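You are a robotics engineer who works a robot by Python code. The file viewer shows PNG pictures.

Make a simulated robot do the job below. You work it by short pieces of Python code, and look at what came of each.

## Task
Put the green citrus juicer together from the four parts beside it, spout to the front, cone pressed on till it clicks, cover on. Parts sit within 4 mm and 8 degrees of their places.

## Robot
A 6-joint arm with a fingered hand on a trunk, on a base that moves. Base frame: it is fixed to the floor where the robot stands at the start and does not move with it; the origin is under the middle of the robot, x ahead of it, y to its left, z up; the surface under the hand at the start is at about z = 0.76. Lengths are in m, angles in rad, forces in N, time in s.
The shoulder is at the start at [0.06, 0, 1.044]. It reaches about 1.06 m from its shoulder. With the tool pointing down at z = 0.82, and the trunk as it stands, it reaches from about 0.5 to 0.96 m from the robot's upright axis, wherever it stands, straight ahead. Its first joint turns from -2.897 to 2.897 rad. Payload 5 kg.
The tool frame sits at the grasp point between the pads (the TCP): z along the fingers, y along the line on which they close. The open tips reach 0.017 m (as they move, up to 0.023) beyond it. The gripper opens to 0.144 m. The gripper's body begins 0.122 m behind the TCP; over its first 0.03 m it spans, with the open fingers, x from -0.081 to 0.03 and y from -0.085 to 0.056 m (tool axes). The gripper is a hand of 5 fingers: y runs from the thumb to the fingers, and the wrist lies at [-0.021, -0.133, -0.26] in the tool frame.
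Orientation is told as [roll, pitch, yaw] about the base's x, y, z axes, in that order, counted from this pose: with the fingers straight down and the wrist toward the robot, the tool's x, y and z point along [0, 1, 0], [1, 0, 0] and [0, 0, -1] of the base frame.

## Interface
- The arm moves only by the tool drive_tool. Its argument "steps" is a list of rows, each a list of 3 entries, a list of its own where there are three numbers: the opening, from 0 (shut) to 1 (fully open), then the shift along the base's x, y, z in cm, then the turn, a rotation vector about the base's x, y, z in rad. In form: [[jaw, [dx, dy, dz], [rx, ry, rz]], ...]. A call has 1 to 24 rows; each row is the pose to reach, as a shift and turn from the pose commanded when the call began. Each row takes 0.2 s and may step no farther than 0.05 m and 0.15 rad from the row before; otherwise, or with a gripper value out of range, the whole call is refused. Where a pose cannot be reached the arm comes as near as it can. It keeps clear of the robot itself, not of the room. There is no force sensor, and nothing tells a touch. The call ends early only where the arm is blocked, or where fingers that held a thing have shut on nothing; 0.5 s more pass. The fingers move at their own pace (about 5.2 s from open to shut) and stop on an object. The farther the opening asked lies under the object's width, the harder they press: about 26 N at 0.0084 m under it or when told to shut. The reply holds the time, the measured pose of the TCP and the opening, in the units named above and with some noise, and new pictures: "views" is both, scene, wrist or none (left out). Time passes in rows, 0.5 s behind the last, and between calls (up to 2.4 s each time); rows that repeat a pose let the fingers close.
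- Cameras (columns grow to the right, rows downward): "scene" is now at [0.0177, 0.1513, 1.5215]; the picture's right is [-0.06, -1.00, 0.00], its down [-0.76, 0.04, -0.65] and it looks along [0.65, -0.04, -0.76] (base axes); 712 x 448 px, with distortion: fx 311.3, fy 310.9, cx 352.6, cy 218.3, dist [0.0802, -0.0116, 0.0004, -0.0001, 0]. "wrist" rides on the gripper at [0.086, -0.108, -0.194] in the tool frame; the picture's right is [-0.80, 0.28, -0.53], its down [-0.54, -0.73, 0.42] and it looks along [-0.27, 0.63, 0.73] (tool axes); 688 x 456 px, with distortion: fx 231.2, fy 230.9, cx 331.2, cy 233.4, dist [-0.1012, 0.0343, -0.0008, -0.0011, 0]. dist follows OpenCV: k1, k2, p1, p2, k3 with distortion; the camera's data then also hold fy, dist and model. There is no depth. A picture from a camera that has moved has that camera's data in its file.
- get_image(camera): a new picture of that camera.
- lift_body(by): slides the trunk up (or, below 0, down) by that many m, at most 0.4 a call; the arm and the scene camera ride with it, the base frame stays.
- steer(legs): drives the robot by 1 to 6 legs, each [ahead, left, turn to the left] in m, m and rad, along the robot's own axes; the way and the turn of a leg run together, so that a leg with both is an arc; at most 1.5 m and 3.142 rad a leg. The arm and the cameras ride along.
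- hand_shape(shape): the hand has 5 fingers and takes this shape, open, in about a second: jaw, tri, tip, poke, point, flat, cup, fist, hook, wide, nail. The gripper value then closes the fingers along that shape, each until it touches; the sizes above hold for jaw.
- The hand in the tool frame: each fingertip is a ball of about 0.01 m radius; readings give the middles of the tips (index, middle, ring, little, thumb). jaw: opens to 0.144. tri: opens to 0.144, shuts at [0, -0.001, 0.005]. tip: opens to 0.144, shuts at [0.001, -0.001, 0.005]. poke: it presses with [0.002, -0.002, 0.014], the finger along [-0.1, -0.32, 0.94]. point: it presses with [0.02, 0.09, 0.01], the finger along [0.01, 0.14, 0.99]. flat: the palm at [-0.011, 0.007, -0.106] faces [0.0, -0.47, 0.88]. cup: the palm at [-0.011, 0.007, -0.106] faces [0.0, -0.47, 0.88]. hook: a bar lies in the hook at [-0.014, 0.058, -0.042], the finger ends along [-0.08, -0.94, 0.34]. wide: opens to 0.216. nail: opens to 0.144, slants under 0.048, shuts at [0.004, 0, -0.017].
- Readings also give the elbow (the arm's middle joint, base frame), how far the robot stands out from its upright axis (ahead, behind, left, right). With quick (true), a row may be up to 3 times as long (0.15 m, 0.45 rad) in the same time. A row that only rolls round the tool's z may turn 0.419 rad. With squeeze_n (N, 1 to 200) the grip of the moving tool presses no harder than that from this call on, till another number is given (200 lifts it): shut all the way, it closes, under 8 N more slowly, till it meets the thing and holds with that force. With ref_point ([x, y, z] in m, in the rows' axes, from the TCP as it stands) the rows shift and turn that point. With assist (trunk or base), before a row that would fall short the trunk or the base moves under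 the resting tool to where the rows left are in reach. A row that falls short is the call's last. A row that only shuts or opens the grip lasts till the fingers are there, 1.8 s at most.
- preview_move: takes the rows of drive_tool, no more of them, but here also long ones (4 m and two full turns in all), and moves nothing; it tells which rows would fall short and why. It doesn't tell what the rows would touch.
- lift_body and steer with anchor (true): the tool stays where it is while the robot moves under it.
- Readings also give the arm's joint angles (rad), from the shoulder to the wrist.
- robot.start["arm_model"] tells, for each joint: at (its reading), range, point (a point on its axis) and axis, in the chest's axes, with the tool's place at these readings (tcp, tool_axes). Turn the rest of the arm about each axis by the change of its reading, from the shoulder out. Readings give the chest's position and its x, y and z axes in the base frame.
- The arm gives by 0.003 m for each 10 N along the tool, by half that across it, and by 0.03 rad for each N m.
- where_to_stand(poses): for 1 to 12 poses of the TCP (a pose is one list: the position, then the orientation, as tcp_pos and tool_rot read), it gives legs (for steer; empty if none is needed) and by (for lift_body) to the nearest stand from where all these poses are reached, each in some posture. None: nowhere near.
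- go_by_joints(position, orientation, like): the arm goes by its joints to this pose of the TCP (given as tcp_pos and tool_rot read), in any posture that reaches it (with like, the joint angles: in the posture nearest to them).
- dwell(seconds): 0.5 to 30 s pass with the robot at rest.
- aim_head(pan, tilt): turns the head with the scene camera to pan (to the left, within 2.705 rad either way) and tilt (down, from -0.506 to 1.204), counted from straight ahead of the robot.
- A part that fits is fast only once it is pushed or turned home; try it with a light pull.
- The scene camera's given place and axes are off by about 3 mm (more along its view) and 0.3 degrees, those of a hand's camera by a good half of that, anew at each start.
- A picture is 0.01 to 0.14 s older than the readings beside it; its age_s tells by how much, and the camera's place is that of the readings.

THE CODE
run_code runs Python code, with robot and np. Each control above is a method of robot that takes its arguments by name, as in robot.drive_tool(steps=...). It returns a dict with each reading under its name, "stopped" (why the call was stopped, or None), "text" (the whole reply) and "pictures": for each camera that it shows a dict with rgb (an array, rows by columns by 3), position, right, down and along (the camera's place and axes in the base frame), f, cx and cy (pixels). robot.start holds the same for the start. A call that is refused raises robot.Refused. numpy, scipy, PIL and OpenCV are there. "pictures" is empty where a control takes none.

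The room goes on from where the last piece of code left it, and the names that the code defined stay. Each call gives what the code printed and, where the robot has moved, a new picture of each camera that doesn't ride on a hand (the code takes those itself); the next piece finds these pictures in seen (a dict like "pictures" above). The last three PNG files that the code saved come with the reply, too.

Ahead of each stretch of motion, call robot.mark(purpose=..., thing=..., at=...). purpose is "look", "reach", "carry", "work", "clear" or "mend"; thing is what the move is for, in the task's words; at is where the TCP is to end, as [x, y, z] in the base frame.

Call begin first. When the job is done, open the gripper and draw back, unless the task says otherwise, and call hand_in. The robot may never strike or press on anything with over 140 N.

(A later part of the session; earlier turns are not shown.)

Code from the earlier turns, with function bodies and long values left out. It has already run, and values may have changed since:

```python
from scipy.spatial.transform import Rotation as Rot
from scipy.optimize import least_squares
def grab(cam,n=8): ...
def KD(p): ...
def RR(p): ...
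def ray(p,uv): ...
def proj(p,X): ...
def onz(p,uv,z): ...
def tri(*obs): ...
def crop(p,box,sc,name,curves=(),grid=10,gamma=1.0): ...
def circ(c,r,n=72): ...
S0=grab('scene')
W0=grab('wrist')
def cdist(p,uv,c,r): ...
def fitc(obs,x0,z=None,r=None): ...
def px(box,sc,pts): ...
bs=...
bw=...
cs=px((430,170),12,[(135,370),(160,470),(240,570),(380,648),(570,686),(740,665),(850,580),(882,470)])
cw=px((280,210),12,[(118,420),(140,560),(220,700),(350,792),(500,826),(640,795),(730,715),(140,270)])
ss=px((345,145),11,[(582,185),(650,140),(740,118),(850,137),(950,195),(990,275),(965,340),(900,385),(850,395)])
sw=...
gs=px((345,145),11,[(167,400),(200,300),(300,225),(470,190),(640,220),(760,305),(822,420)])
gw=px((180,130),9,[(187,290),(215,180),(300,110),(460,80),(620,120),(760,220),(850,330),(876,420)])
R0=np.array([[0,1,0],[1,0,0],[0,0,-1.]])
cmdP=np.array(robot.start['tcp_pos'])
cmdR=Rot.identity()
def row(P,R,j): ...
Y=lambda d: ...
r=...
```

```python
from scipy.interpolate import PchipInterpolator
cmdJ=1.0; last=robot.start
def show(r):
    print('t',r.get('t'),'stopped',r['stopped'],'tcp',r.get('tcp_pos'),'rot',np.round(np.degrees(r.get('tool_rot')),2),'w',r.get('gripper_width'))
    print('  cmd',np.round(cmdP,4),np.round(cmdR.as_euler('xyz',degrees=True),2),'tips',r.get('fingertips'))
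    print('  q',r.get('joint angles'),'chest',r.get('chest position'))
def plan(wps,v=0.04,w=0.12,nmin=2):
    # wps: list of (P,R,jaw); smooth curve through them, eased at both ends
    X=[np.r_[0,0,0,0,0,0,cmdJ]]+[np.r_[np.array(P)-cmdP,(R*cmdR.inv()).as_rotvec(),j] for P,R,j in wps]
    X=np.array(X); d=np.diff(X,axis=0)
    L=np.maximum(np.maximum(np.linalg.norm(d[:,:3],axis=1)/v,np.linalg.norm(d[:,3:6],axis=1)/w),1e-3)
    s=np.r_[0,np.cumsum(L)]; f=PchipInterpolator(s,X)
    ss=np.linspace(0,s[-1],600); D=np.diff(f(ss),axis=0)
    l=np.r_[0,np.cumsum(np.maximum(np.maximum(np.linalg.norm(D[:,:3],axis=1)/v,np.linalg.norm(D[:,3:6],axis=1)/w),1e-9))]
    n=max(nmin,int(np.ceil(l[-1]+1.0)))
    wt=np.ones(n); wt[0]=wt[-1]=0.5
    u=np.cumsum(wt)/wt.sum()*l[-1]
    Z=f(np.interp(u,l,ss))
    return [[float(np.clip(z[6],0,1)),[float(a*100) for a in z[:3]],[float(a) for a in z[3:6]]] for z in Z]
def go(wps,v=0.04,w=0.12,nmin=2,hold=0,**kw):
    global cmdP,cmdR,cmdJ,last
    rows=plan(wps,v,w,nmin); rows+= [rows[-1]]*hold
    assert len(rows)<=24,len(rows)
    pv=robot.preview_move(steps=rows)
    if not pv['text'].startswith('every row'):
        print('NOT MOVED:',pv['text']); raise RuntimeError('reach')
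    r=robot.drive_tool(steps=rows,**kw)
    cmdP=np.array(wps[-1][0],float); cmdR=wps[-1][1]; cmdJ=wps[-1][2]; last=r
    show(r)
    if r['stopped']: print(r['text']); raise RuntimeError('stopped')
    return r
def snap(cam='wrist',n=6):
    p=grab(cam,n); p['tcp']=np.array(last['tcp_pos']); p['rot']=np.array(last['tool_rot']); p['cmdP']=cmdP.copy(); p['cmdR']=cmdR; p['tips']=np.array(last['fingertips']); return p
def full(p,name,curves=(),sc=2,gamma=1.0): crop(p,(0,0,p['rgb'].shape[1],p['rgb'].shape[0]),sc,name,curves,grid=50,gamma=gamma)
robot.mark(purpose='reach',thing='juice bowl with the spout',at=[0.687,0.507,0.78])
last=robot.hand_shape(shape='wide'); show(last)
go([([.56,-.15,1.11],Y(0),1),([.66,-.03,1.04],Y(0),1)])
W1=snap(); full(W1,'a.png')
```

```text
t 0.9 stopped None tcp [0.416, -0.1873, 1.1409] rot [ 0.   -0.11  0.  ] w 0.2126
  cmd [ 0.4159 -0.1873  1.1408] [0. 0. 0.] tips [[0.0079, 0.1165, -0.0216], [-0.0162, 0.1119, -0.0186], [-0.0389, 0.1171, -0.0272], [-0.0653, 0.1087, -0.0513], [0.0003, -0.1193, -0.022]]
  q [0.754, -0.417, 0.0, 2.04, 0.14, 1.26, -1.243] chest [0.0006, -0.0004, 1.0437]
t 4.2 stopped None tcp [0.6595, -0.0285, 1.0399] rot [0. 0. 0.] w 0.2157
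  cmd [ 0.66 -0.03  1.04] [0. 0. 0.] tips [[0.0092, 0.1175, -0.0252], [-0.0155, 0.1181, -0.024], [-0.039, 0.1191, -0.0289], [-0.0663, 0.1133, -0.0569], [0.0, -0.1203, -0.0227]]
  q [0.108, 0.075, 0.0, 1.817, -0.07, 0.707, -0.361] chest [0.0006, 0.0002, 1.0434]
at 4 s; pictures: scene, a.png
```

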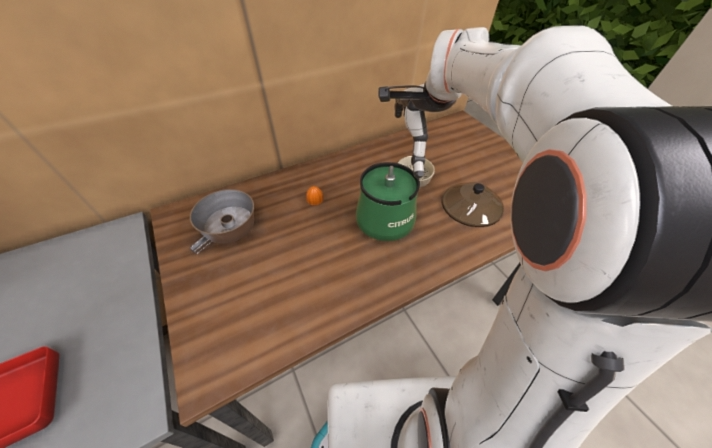

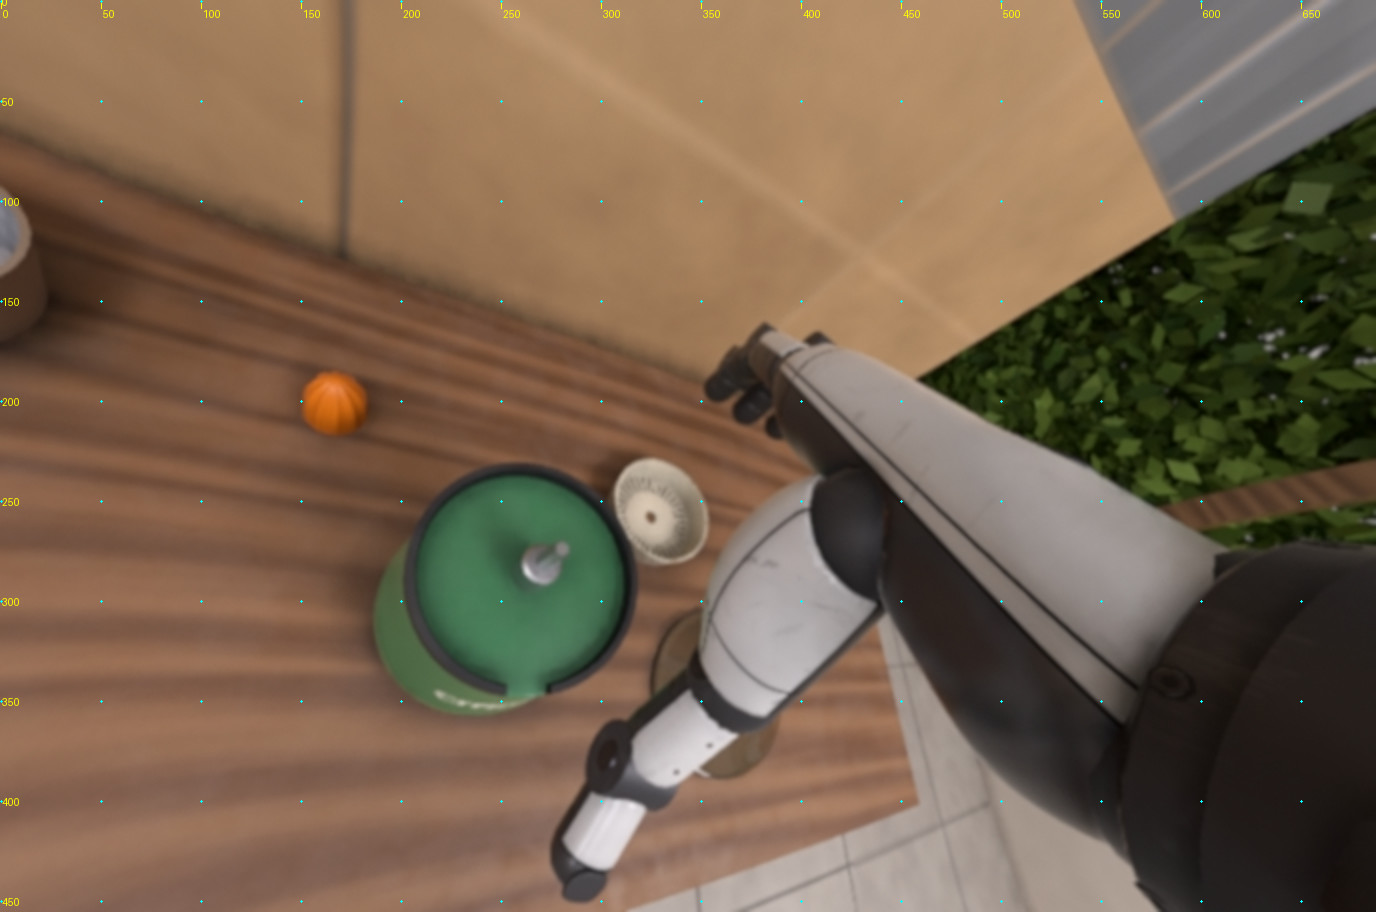

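```python
go([([.69,.2,1.02],Y(-4),1),([.687,.507,.86],Y(-10),1)])
W2=snap(); full(W2,'a.png',[circ([.6866,.507,.8154],.0921)])
crop(W1,(180,220,360,365),7,'b.png',[circ([.6789,.0067,.913],.0849),[[.6802,.0068,.9654]],circ([.8824,-.1246,.7847],.0712)])
```

```text
t 8.0 stopped None tcp [0.686, 0.5064, 0.8611] rot [-0.29  0.   -9.97] w 0.2157
  cmd [0.687 0.507 0.86 ] [  0.   0. -10.] tips [[0.0092, 0.1175, -0.0252], [-0.0155, 0.1181, -0.024], [-0.039, 0.1191, -0.0289], [-0.0663, 0.1133, -0.0569], [0.0, -0.1203, -0.0227]]
  q [-0.803, 0.927, 0.0, 0.99, -0.965, 1.105, 1.0] chest [0.0011, 0.0026, 1.0441]
at 8 s; pictures: scene, a.png, b.png
```

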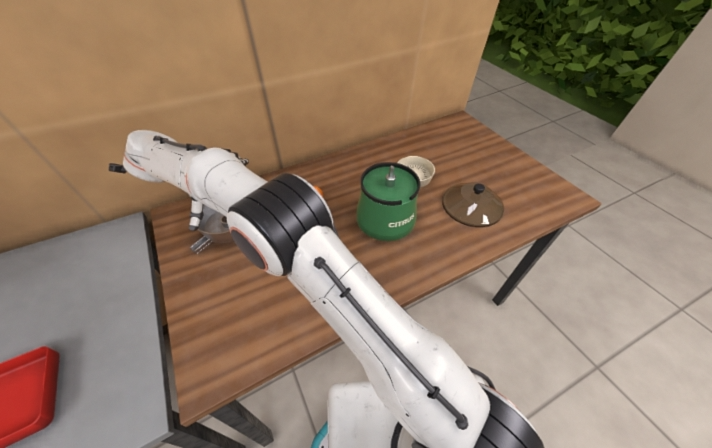

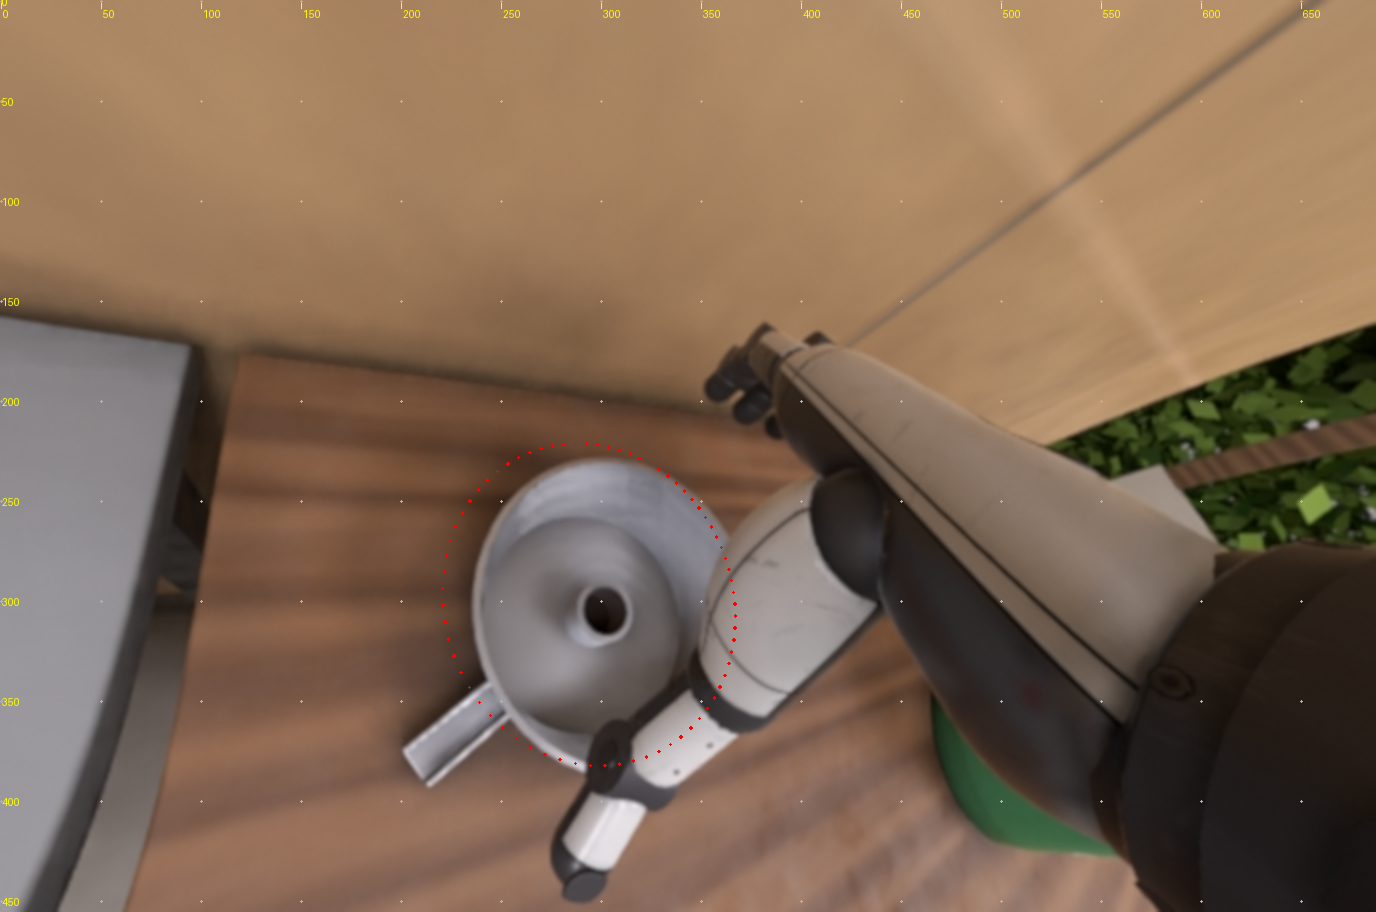

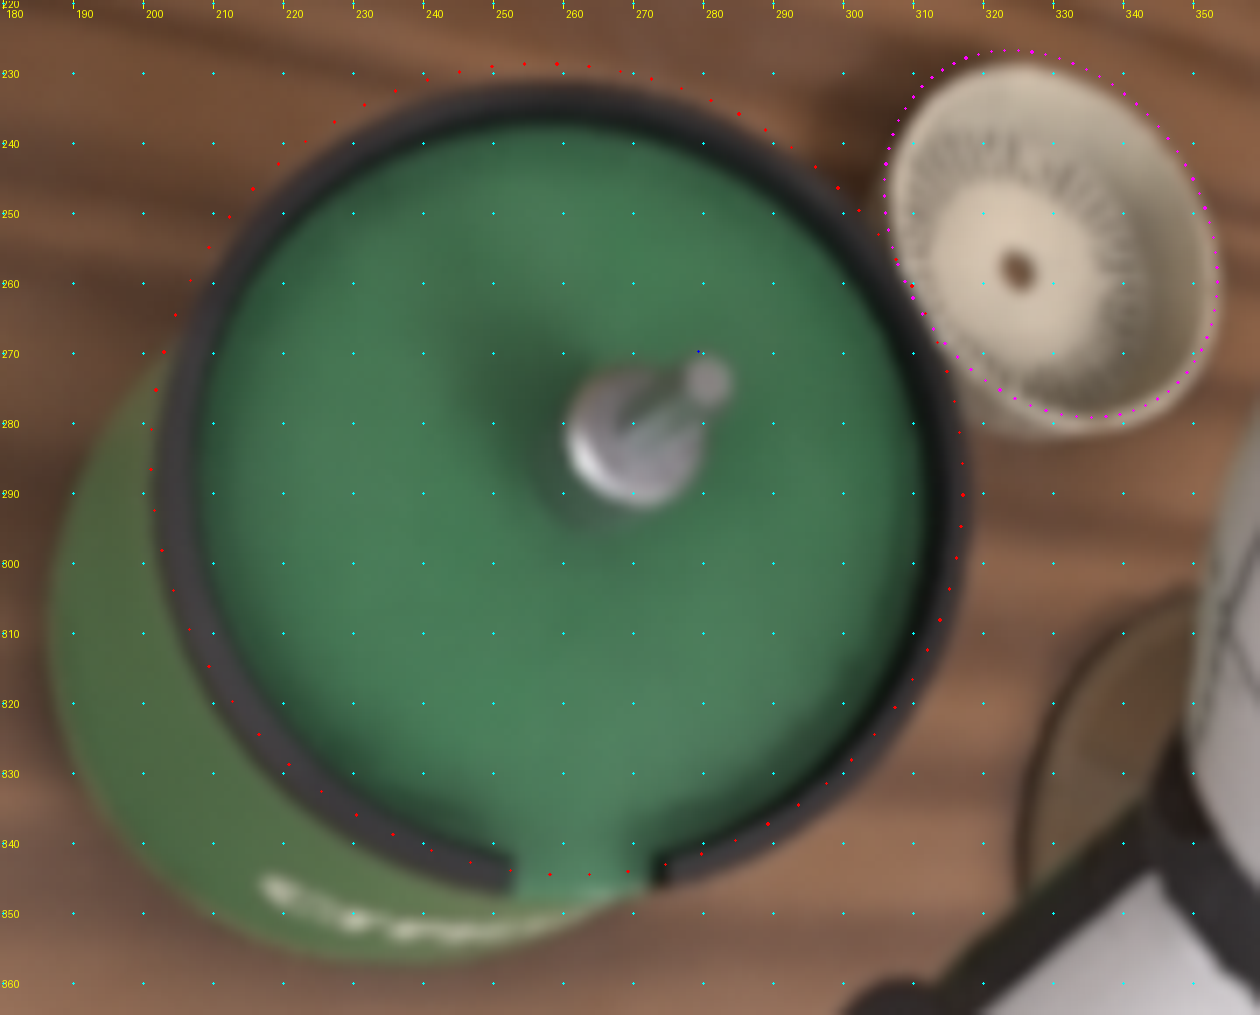

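```python
crop(W2,(190,220,380,400),6,'a.png')
S2=snap('scene')
print(S0['position'],S2['position'],S0['along'],S2['along'])
ps=[robot.get_image(camera='wrist')['pictures']['wrist'] for _ in range(4)]
for q in ps: print(q['position'],q['along'],q['age_s'])
print(W2['position'],W1['position'],W0['position'])
crop(S2,(180,175,270,260),13,'b.png')
```

```text
[0.0177 0.1513 1.5215] [0.0195 0.1541 1.5212] [ 0.6525 -0.0388 -0.7568] [ 0.6516 -0.0402 -0.7575]
[0.5937 0.6104 1.0535] [ 0.5719 -0.3755 -0.7294] 0.105
[0.5937 0.6104 1.0535] [ 0.5719 -0.3755 -0.7294] 0.105
[0.5937 0.6104 1.0535] [ 0.5719 -0.3755 -0.7294] 0.105
[0.5937 0.6104 1.0535] [ 0.5719 -0.3755 -0.7294] 0.105
[0.5937 0.6104 1.0535] [0.5497 0.0577 1.2348] [ 0.3062 -0.1004  1.336 ]
at 8 s; pictures: a.png, b.png
```

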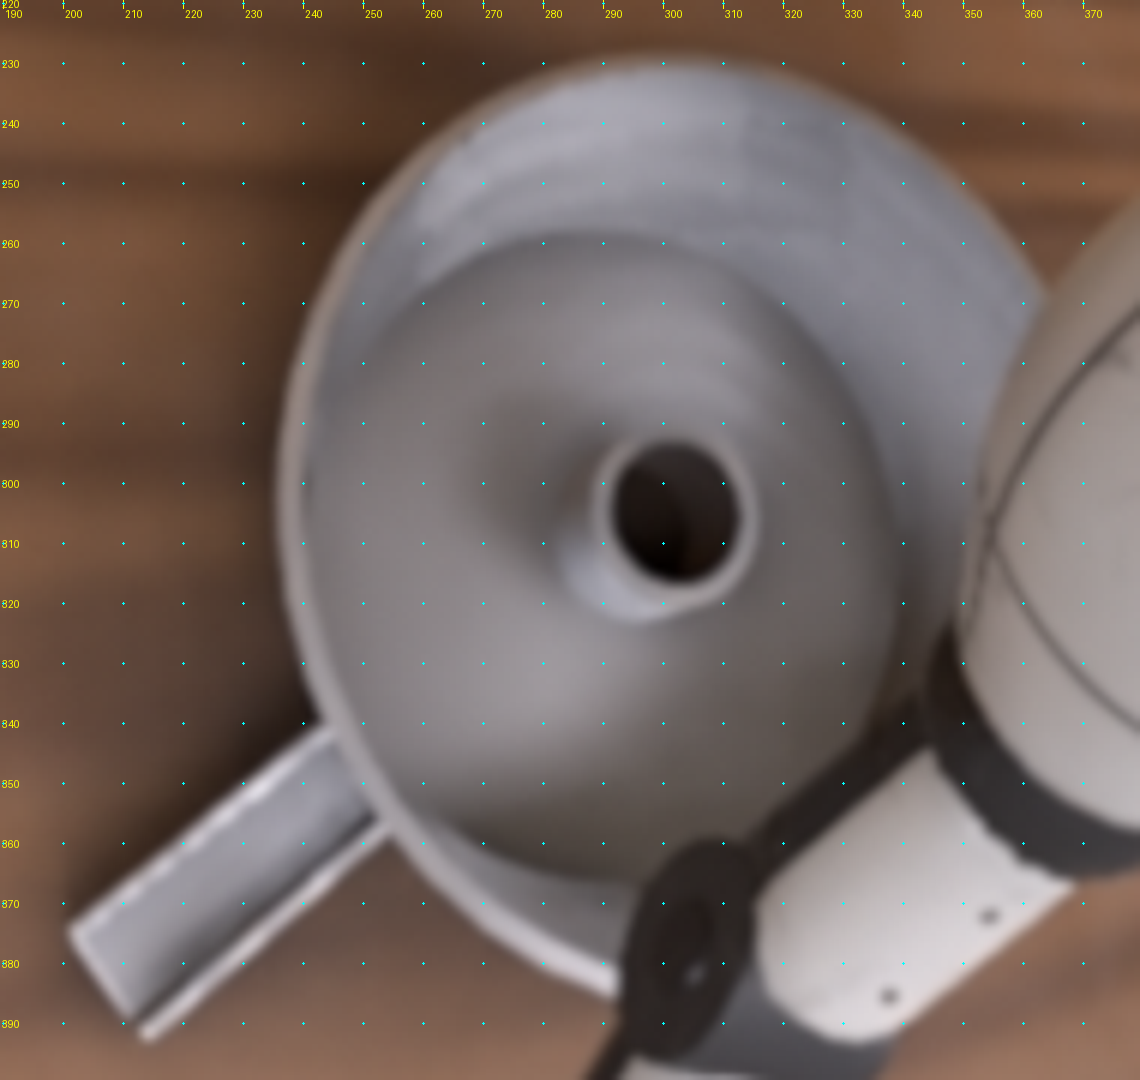

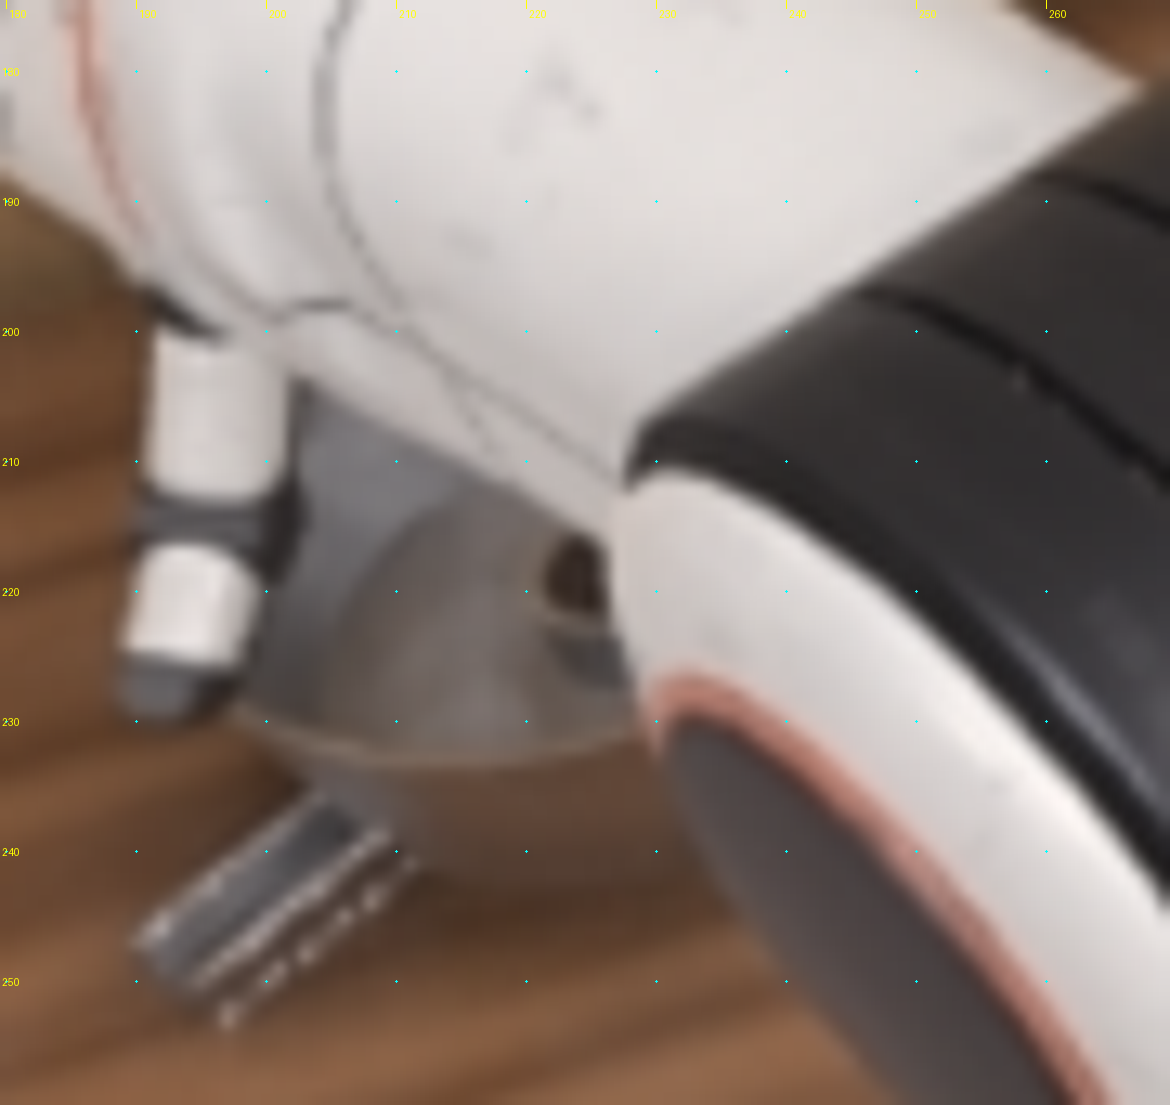

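```python
V={'S0':S0,'W0':W0,'W1':W1,'W2':W2}
w1=lambda pts:px((180,220),7,pts); w2=lambda pts:px((190,220),6,pts); s0b=lambda pts:px((180,175),13,pts)
# objects: axis xy; features: (obj, z0, r0 or 0)
OBJ={'base':[.676,.005],'bowl':[.676,.495],'str':[.877,-.125],'cov':[.716,-.287],'cone':[.767,.232],'nl':[.6,-.014],'nr':[.61,-.04],'sp1':[.57,.58],'sp2':[.56,.57]}
FE={
 'shaft':['base',.967,0,{'S0':[(390.8,166.3)],'W0':[(247.7,151.3)],'W1':w1([(708,381)])}],
 'collar':['base',.934,0,{'S0':[(389.9,176.3)],'W0':[(243.2,162.0)],'W1':w1([(635,436)])}],
 'brim':['base',.915,.085,{'S0':gs,'W0':gw,'W1':w1([(152,500),(185,320),(290,175),(420,103),(560,80),(700,112),(830,200),(972,520),(925,720),(820,825),(700,880),(480,890),(330,825),(200,675)])}],
 'rim':['bowl',.825,.09,{'S0':bs,'W0':bw,'W2':w2([(276,490),(295,340),(370,195),(500,90),(670,50),(830,85),(950,175),(1035,280),(295,640),(420,875),(520,960),(600,994)])}],
 'tube':['bowl',.785,.0155,{'S0':s0b([(536,580),(570,533),(630,517),(680,555),(650,600),(590,617)]),'W0':px((0,0),9,[(52,525),(110,506),(240,545),(335,612),(280,632),(150,592)]),'W2':w2([(611,510),(630,460),(672,441),(720,462),(741,517),(722,570),(682,586),(633,563)])}],
 'srim':['str',.79,.071,{'S0':ss,'W0':sw,'W1':w1([(890,190),(925,100),(1020,60),(1130,105),(1200,200),(1222,300),(1185,400),(1090,436),(990,400)])}],
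 'shole':['str',.76,0,{'W0':[(293.9,187.4)],'W1':w1([(1018,271)])}],
 'knob':['cov',.84,0,{'S0':[(478.2,186.6)],'W0':[(330.7,238.3)]}],
 'crim':['cov',.76,.098,{'S0':cs,'W0':cw,'W1':w1([(1016,850),(1030,745),(1085,650),(1160,597),(1022,915)])}],
 'ctop':['cone',.815,0,{'S0':[(313.6,187.5)],'W0':[(176.7,122.5)]}],
 'sp1':['sp1',.775,0,{'S0':s0b([(135,942)]),'W2':w2([(75,933)])}],
 'sp2':['sp2',.775,0,{'S0':s0b([(192,988)]),'W2':w2([(146,1035)])}],
}
def corr(p,c,e):
    R=RR(p); q=dict(p); pos=p['position']+c[:3]@R+e[:3]
    R2=(Rot.from_rotvec(e[3:]).as_matrix()@R.T@Rot.from_rotvec(c[3:]).as_matrix()).T
    q['position']=pos; q['right'],q['down'],q['along']=R2; return q
def cres(p,uv,c,r):
    uv=np.array(uv,float); X=onz(p,uv,c[2]); a=np.arctan2(X[:,1]-c[1],X[:,0]-c[0])
    pt=lambda a:proj(p,np.c_[c[0]+r*np.cos(a),c[1]+r*np.sin(a),np.full(len(a),c[2])])
    A=pt(a); t=pt(a+1e-3)-A; n=np.c_[t[:,1],-t[:,0]]; n/=np.linalg.norm(n,axis=1)[:,None]
    return ((uv-A)*n).sum(1)
def BA(verbose=True):
    global CAL,VC,OB,FZ
    names=[];x0=[]
    def add(n,v): names.append((n,len(x0),len(v))); x0.extend(v)
    add('cS',[0]*6); add('cW',[0]*6)
    for k in V: add('v'+k,[0]*6)
    used={f[0] for f in FE.values()}
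    for k in used: add('o'+k,OBJ[k])
    for k,f in FE.items(): add('f'+k,[f[1],f[2]] if f[2] else [f[1]])
    un=lambda x:{n:x[i:i+l] for n,i,l in names}
    def res(x,det=False):
        u=un(x); vc={k:corr(V[k],u['c'+k[0]],u['v'+k]) for k in V}
        out=[u['cS']/np.array([.002,.002,.004,.004,.004,.004]),u['cW']/np.array([.0012,.0012,.0024,.0025,.0025,.0025])]
        out+=[u['v'+k]/np.array([.0007]*3+[.0012]*3) for k in V]
        D={}
        for k,f in FE.items():
            c=np.r_[u['o'+f[0]],u['f'+k][0]]
            for vk,uv in f[3].items():
                e=cres(vc[vk],uv,c,u['f'+k][1]) if f[2] else (proj(vc[vk],c)[0]-uv[0])
                D[k,vk]=round(float(np.sqrt(np.mean(e**2))),2); out.append(e/.4/max(1,np.sqrt(len(e)/8)))
        return (D,vc,u) if det else np.concatenate(out)
    s=least_squares(res,np.array(x0,float),x_scale=.001,loss='soft_l1',f_scale=2)
    D,VC,u=res(s.x,True); sd=un(np.sqrt(np.diag(np.linalg.pinv(s.jac.T@s.jac))))
    CAL={'S':u['cS'],'W':u['cW']}; OB={k:u['o'+k] for k in used}; FZ={k:u['f'+k] for k in FE}
    for k in used: OBJ[k]=list(OB[k])
    if verbose:
        for k in CAL: print(k,np.round(CAL[k]*1000,1))
        for k,f in FE.items(): print(k,np.round(OB[f[0]],4),np.round(FZ[k],4),'sd',np.round(np.r_[sd['o'+f[0]],sd['f'+k]]*1000,1),{v:e for (a,v),e in D.items() if a==k})
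BA()
```

```text
S [ 0.9 -0.3  5.4  1.9  3.5  2.3]
W [-0.2  0.1 -2.4 -1.4  1.1 -1.4]
shaft [0.6702 0.0046] [0.9749] sd [2.1 1.4 2.5] {'S0': 0.17, 'W0': 0.07, 'W1': 0.15}
collar [0.6702 0.0046] [0.9389] sd [2.1 1.4 2.7] {'S0': 0.12, 'W0': 0.31, 'W1': 0.33}
brim [0.6702 0.0046] [0.9221 0.0833] sd [2.1 1.4 2.8 0.5] {'S0': 0.22, 'W0': 0.36, 'W1': 0.6}
rim [0.6788 0.4955] [0.8246 0.09  ] sd [1.9 1.6 2.2 0.3] {'S0': 0.28, 'W0': 0.26, 'W2': 0.37}
tube [0.6788 0.4955] [0.7869 0.0153] sd [1.9 1.6 2.2 0.2] {'S0': 0.19, 'W0': 0.42, 'W2': 0.11}
srim [ 0.8671 -0.124 ] [0.7985 0.0699] sd [3.2 1.7 3.5 0.5] {'S0': 0.32, 'W0': 0.31, 'W1': 0.24}
shole [ 0.8671 -0.124 ] [0.7664] sd [3.2 1.7 3.8] {'W0': 0.12, 'W1': 0.1}
knob [ 0.7128 -0.2869] [0.8405] sd [2.8 2.1 3.4] {'S0': 0.16, 'W0': 0.22}
crim [ 0.7128 -0.2869] [0.763  0.0981] sd [2.8 2.1 3.6 0.5] {'S0': 0.24, 'W0': 0.44, 'W1': 0.37}
ctop [0.761  0.2277] [0.8216] sd [3.5 2.1 3.9] {'S0': 0.34, 'W0': 0.26}
sp1 [0.5837 0.5793] [0.7767] sd [1.9 1.7 2.7] {'S0': 0.1, 'W2': 0.03}
sp2 [0.5716 0.5633] [0.7763] sd [1.9 1.7 2.8] {'S0': 0.46, 'W2': 0.13}
at 8 s; pictures: none, as the robot has not moved
```

```python
def polar(X,c): d=np.array(X)[:,:2]-np.array(c)[:2]; return np.round(np.c_[np.hypot(*d.T)*1000,np.degrees(np.arctan2(d[:,1],d[:,0]))%360],1).tolist()
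print('notch top',polar(onz(VC['W1'],w1([(512,897),(514,860),(670,887),(668,852)]),.922),OB['base']))
print('notch W0',polar(onz(VC['W0'],px((180,130),9,[(447,575),(573,607)]),.922),OB['base']))
print('notch S0',polar(onz(VC['S0'],px((345,145),11,[(617,608),(705,575)]),.922),OB['base']))
print('rim inner (top)',polar(onz(VC['W1'],w1([(192,500),(235,660),(350,790),(480,852)]),.922),OB['base']))
for z in (.908,.912,.915): print('rim inner (bottom)',z,polar(onz(VC['W1'],w1([(560,124),(750,178),(880,325),(924,500)]),z),OB['base']), polar(onz(VC['S0'],px((345,145),11,[(660,637),(500,660),(470,238)]),z),OB['base']))
print('collar',polar(onz(VC['W1'],w1([(567,440),(645,507),(704,450),(625,367)]),.939),OB['base']))
print('shaft',polar(onz(VC['W1'],w1([(684,380),(733,383),(706,355),(710,407)]),.975),OB['base']))
print('bowl floor',polar(onz(VC['W2'],w2([(590,230),(780,305),(895,560),(600,882),(450,262)]),.764),OB['bowl']))
print('bowl rim inner',polar(onz(VC['W2'],w2([(301,490),(670,68),(520,935)]),.8246),OB['bowl']))
print('tube outer',polar(onz(VC['W2'],w2([(591,505),(760,520),(685,609)]),.787),OB['bowl']))
print('bowl bottom outer',polar(onz(VC['W0'],px((0,0),9,[(650,940),(740,895),(400,930)]),.761),OB['bowl']),polar(onz(VC['S0'],s0b([(560,885),(750,850),(900,750)]),.761),OB['bowl']))
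print('str hole',polar(onz(VC['W1'],w1([(1001,265),(1036,277),(1015,250),(1022,292)]),.7664),OB['str']))
print('str bottom',polar(onz(VC['W0'],px((180,130),9,[(1070,673),(990,652),(1130,660)]),.761),OB['str']),polar(onz(VC['S0'],px((345,145),11,[(840,463),(900,440),(930,412)]),.761),OB['str']))
print('wall',onz(VC['W2'],[(120,177),(300,200)],.76))
```

```text
notch top [[82.8, 194.4], [76.7, 193.6], [82.2, 214.8], [76.1, 215.3]]
notch W0 [[79.2, 193.5], [78.6, 214.3]]
notch S0 [[78.6, 194.7], [79.0, 213.1]]
rim inner (top) [[77.0, 125.8], [77.4, 147.5], [77.0, 169.9], [76.7, 188.9]]
rim inner (bottom) 0.908 [[79.7, 32.5], [81.9, 359.2], [80.3, 325.7], [79.0, 294.6]] [[80.1, 204.1], [78.7, 174.5], [81.1, 355.3]]
rim inner (bottom) 0.912 [[77.8, 33.5], [79.4, 359.6], [77.8, 325.5], [76.8, 293.8]] [[83.1, 202.3], [82.5, 174.1], [76.3, 355.8]]
rim inner (bottom) 0.915 [[76.4, 34.2], [77.6, 360.0], [75.8, 325.3], [75.2, 293.1]] [[85.4, 201.0], [85.4, 173.8], [72.6, 356.1]]
collar [[14.0, 124.5], [14.1, 212.2], [13.6, 286.7], [13.6, 38.2]]
shaft [[4.2, 117.8], [4.9, 297.3], [4.8, 27.6], [4.7, 213.1]]
bowl floor [[71.5, 23.2], [71.4, 339.1], [71.0, 280.6], [70.9, 188.1], [72.9, 52.3]]
bowl rim inner [[85.7, 109.5], [85.9, 27.4], [87.6, 161.7]]
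tube outer [[19.8, 102.8], [19.7, 282.0], [19.7, 197.6]]
bowl bottom outer [[76.1, 265.2], [74.3, 286.5], [72.4, 234.5]] [[73.9, 177.1], [76.2, 209.0], [77.0, 239.5]]
str hole [[7.6, 102.4], [7.5, 287.2], [8.5, 30.9], [7.8, 211.3]]
str bottom [[62.5, 221.9], [61.7, 192.3], [63.4, 247.8]] [[61.0, 196.5], [62.5, 218.1], [62.9, 234.2]]
wall [[0.75765291 0.7506526  0.76      ]
 [0.85859073 0.53008255 0.76      ]]
at 8 s; pictures: none, as the robot has not moved
```

```python
TM=lambda R:R.as_matrix()@R0
g=np.r_[OB['bowl'],.802]-TM(Y(-10))@np.array([-.004,-.001,0])
robot.mark(purpose='reach',thing='juice bowl with the spout',at=g.tolist())
go([(g+[0,0,.03],Y(-10),1),(g,Y(-10),1)],v=.02)
go([(g,Y(-10),0.6)],nmin=1,squeeze_n=20)
W3=snap(); full(W3,'a.png')
```

```text
t 9.5 stopped None tcp [0.6797, 0.501, 0.8012] rot [-0.29  0.   -9.97] w 0.2157
  cmd [0.6805 0.4992 0.802 ] [  0.   0. -10.] tips [[0.0092, 0.1175, -0.0252], [-0.0155, 0.1181, -0.024], [-0.039, 0.1191, -0.0289], [-0.0663, 0.1133, -0.0569], [0.0, -0.1203, -0.0227]]
  q [-0.805, 0.962, 0.0, 1.08, -0.995, 0.991, 1.14] chest [0.0011, 0.0027, 1.0441]
t 11.1 stopped None tcp [0.6788, 0.4985, 0.8021] rot [-0.29 -0.06 -9.97] w 0.1875
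  cmd [0.6805 0.4992 0.802 ] [  0.   0. -10.] tips [[0.0092, 0.1023, -0.011], [-0.0162, 0.1031, -0.0111], [-0.0393, 0.1005, -0.011], [-0.0608, 0.0958, -0.0392], [-0.0002, -0.1018, -0.0084]]
  q [-0.803, 0.96, 0.0, 1.082, -0.997, 0.99, 1.14] chest [0.0012, 0.0027, 1.0441]
at 11 s; pictures: scene, a.png
```

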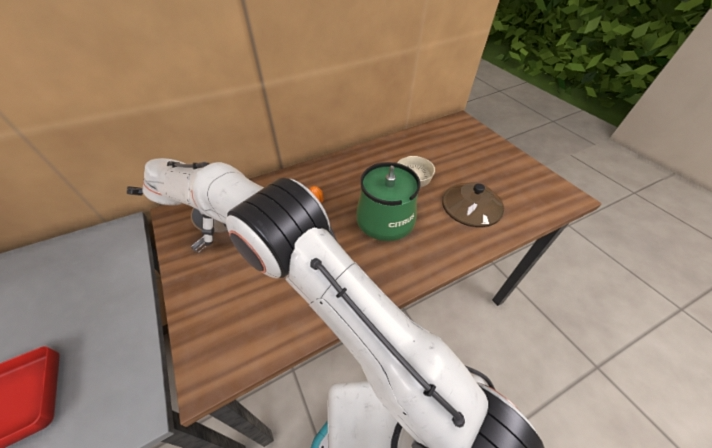

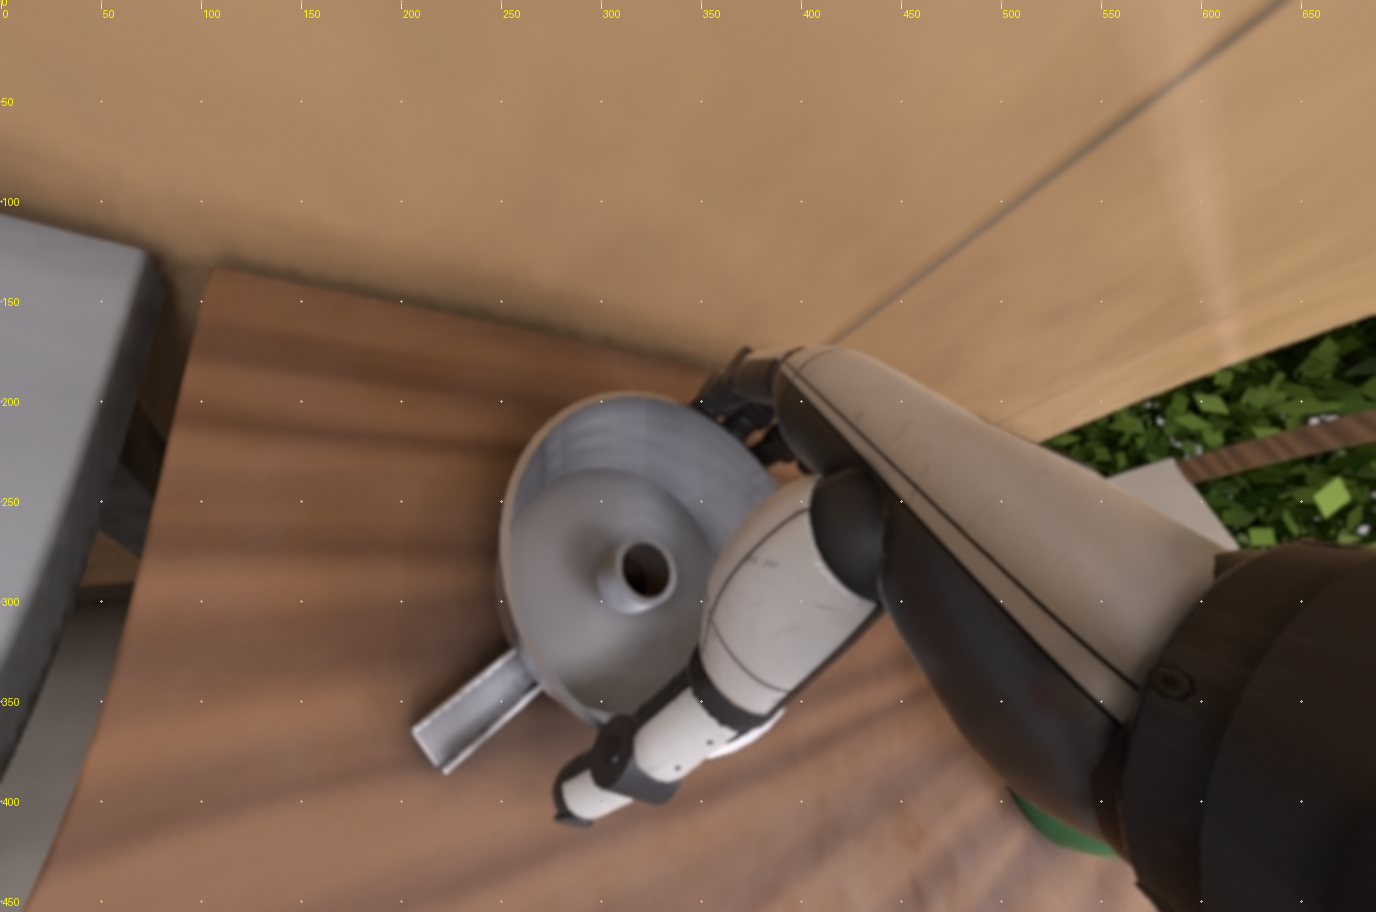

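```python
Z6=np.zeros(6)
cw_=lambda p:corr(p,CAL['W'],Z6); cs_=lambda p:corr(p,CAL['S'],Z6)
bc=OB['bowl']
crop(cw_(W3),(195,180,400,400),5,'b.png',[circ(np.r_[bc,.8246],.09),circ(np.r_[bc,.7869],.0153,24),[[.5837,.5793,.7767],[.5716,.5633,.7763]]])
robot.mark(purpose='carry',thing='juice bowl with the spout',at=[0.67,0.007,0.955])
go([(g+[0,0,.06],Y(-10),.6)],v=.02)
W4=snap(); crop(W4,(195,180,400,400),5,'a.png')
```

```text
t 12.3 stopped stopped in row 5: the held thing left the tool; the commanded pose is now the measured one tcp [0.6797, 0.4996, 0.8602] rot [-0.17 -0.06 -9.97] w 0.164
  cmd [0.6805 0.4992 0.862 ] [  0.   0. -10.] tips [[0.0071, 0.0932, -0.0018], [-0.0161, 0.0926, -0.0018], [-0.0393, 0.0889, -0.002], [-0.0627, 0.0862, -0.0299], [-0.0002, -0.0907, -0.0023]]
  q [-0.805, 0.895, 0.0, 1.049, -0.97, 1.079, 1.031] chest [0.001, 0.0025, 1.0441]
t: 12.3
tcp_pos: [0.6797, 0.4996, 0.8602]
tool_rot: [-0.003, -0.001, -0.174]
gripper_width: 0.164
shape: wide
fingertips: [[0.0071, 0.0932, -0.0018], [-0.0161, 0.0926, -0.0018], [-0.0393, 0.0889, -0.002], [-0.0627, 0.0862, -0.0299], [-0.0002, -0.0907, -0.0023]]
joint angles: [-0.805, 0.895, 0.0, 1.049, -0.97, 1.079, 1.031]
elbow: [0.2683, 0.215, 1.2357]
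joints allow a turn about the tool's z of: [0.524, -0.698]
trunk travel left (down, up): [-0.453, 0.137]
robot x, y, heading: [0.0002, 0.0017, -0.002]
stands out: [0.793, 0.319, 0.628, 0.319]
chest position: [0.001, 0.0025, 1.0441]
chest axes: [[1.0, 0.0, -0.0011], [0.0, 1.0, -0.0018], [0.0011, 0.0018, 1.0]]
head pan, tilt: [-0.059, 0.859]
stopped in row 5: the held thing left the tool; the commanded pose is now the measured one
Traceback (most recent call last):
  File "code13", line 7, in <module>
    go([(g+[0,0,.06],Y(-10),.6)],v=.02)
    ~~^^^^^^^^^^^^^^^^^^^^^^^^^^^^^^^^^
  File "code7", line 31, in go
    if r['stopped']: print(r['text']); raise RuntimeError('stopped')
                                       ^^^^^^^^^^^^^^^^^^^^^^^^^^^^^
RuntimeError: stopped
at 12 s; pictures: scene, b.png
```

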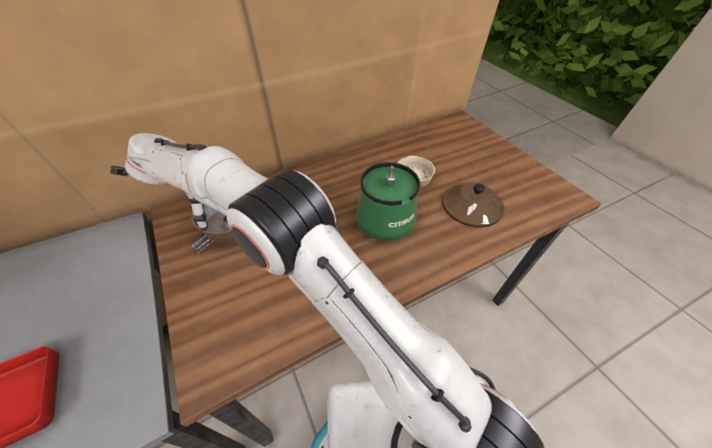

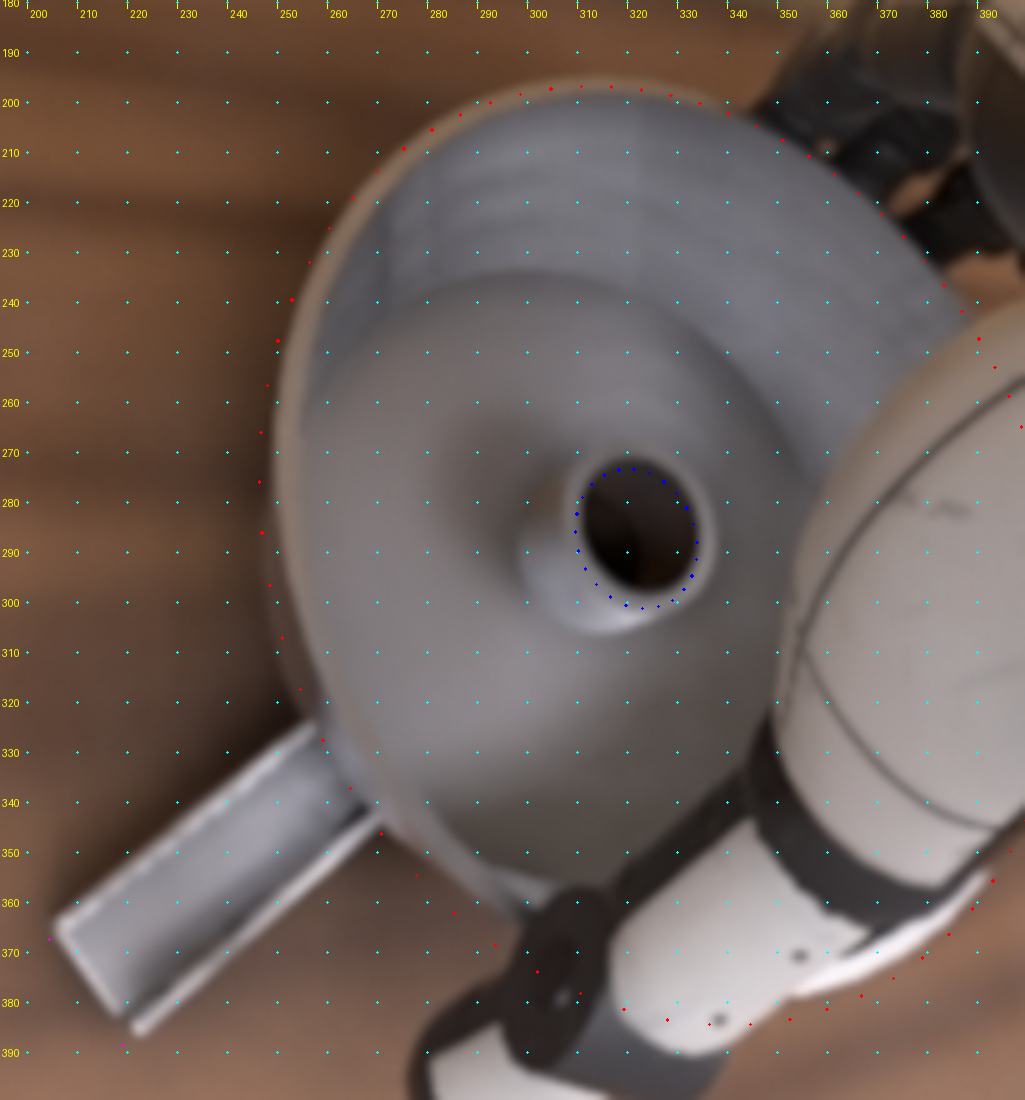

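```python
cmdP=np.array(last['tcp_pos']); cmdR=Rot.from_euler('xyz',last['tool_rot'])
W4=snap(); 
crop(cw_(W4),(185,190,400,420),5,'a.png',[circ(np.r_[bc,.8246],.09),circ(np.r_[bc,.7869],.0153,24),[[.5837,.5793,.7767],[.5716,.5633,.7763]]])
S4=snap('scene'); crop(cs_(S4),(180,175,270,260),13,'b.png',[circ(np.r_[bc,.8246],.09),circ(np.r_[bc,.7869],.0153,24),[[.5837,.5793,.7767],[.5716,.5633,.7763]]])
def tipsW(p): return p['tcp']+p['tips']@TM(Rot.from_euler('xyz',p['rot'])).T
crop(cw_(W3),(250,160,420,430),4,'c.png',[tipsW(W3)],gamma=.6)
```

```text
at 13 s; pictures: a.png, b.png, c.png
```

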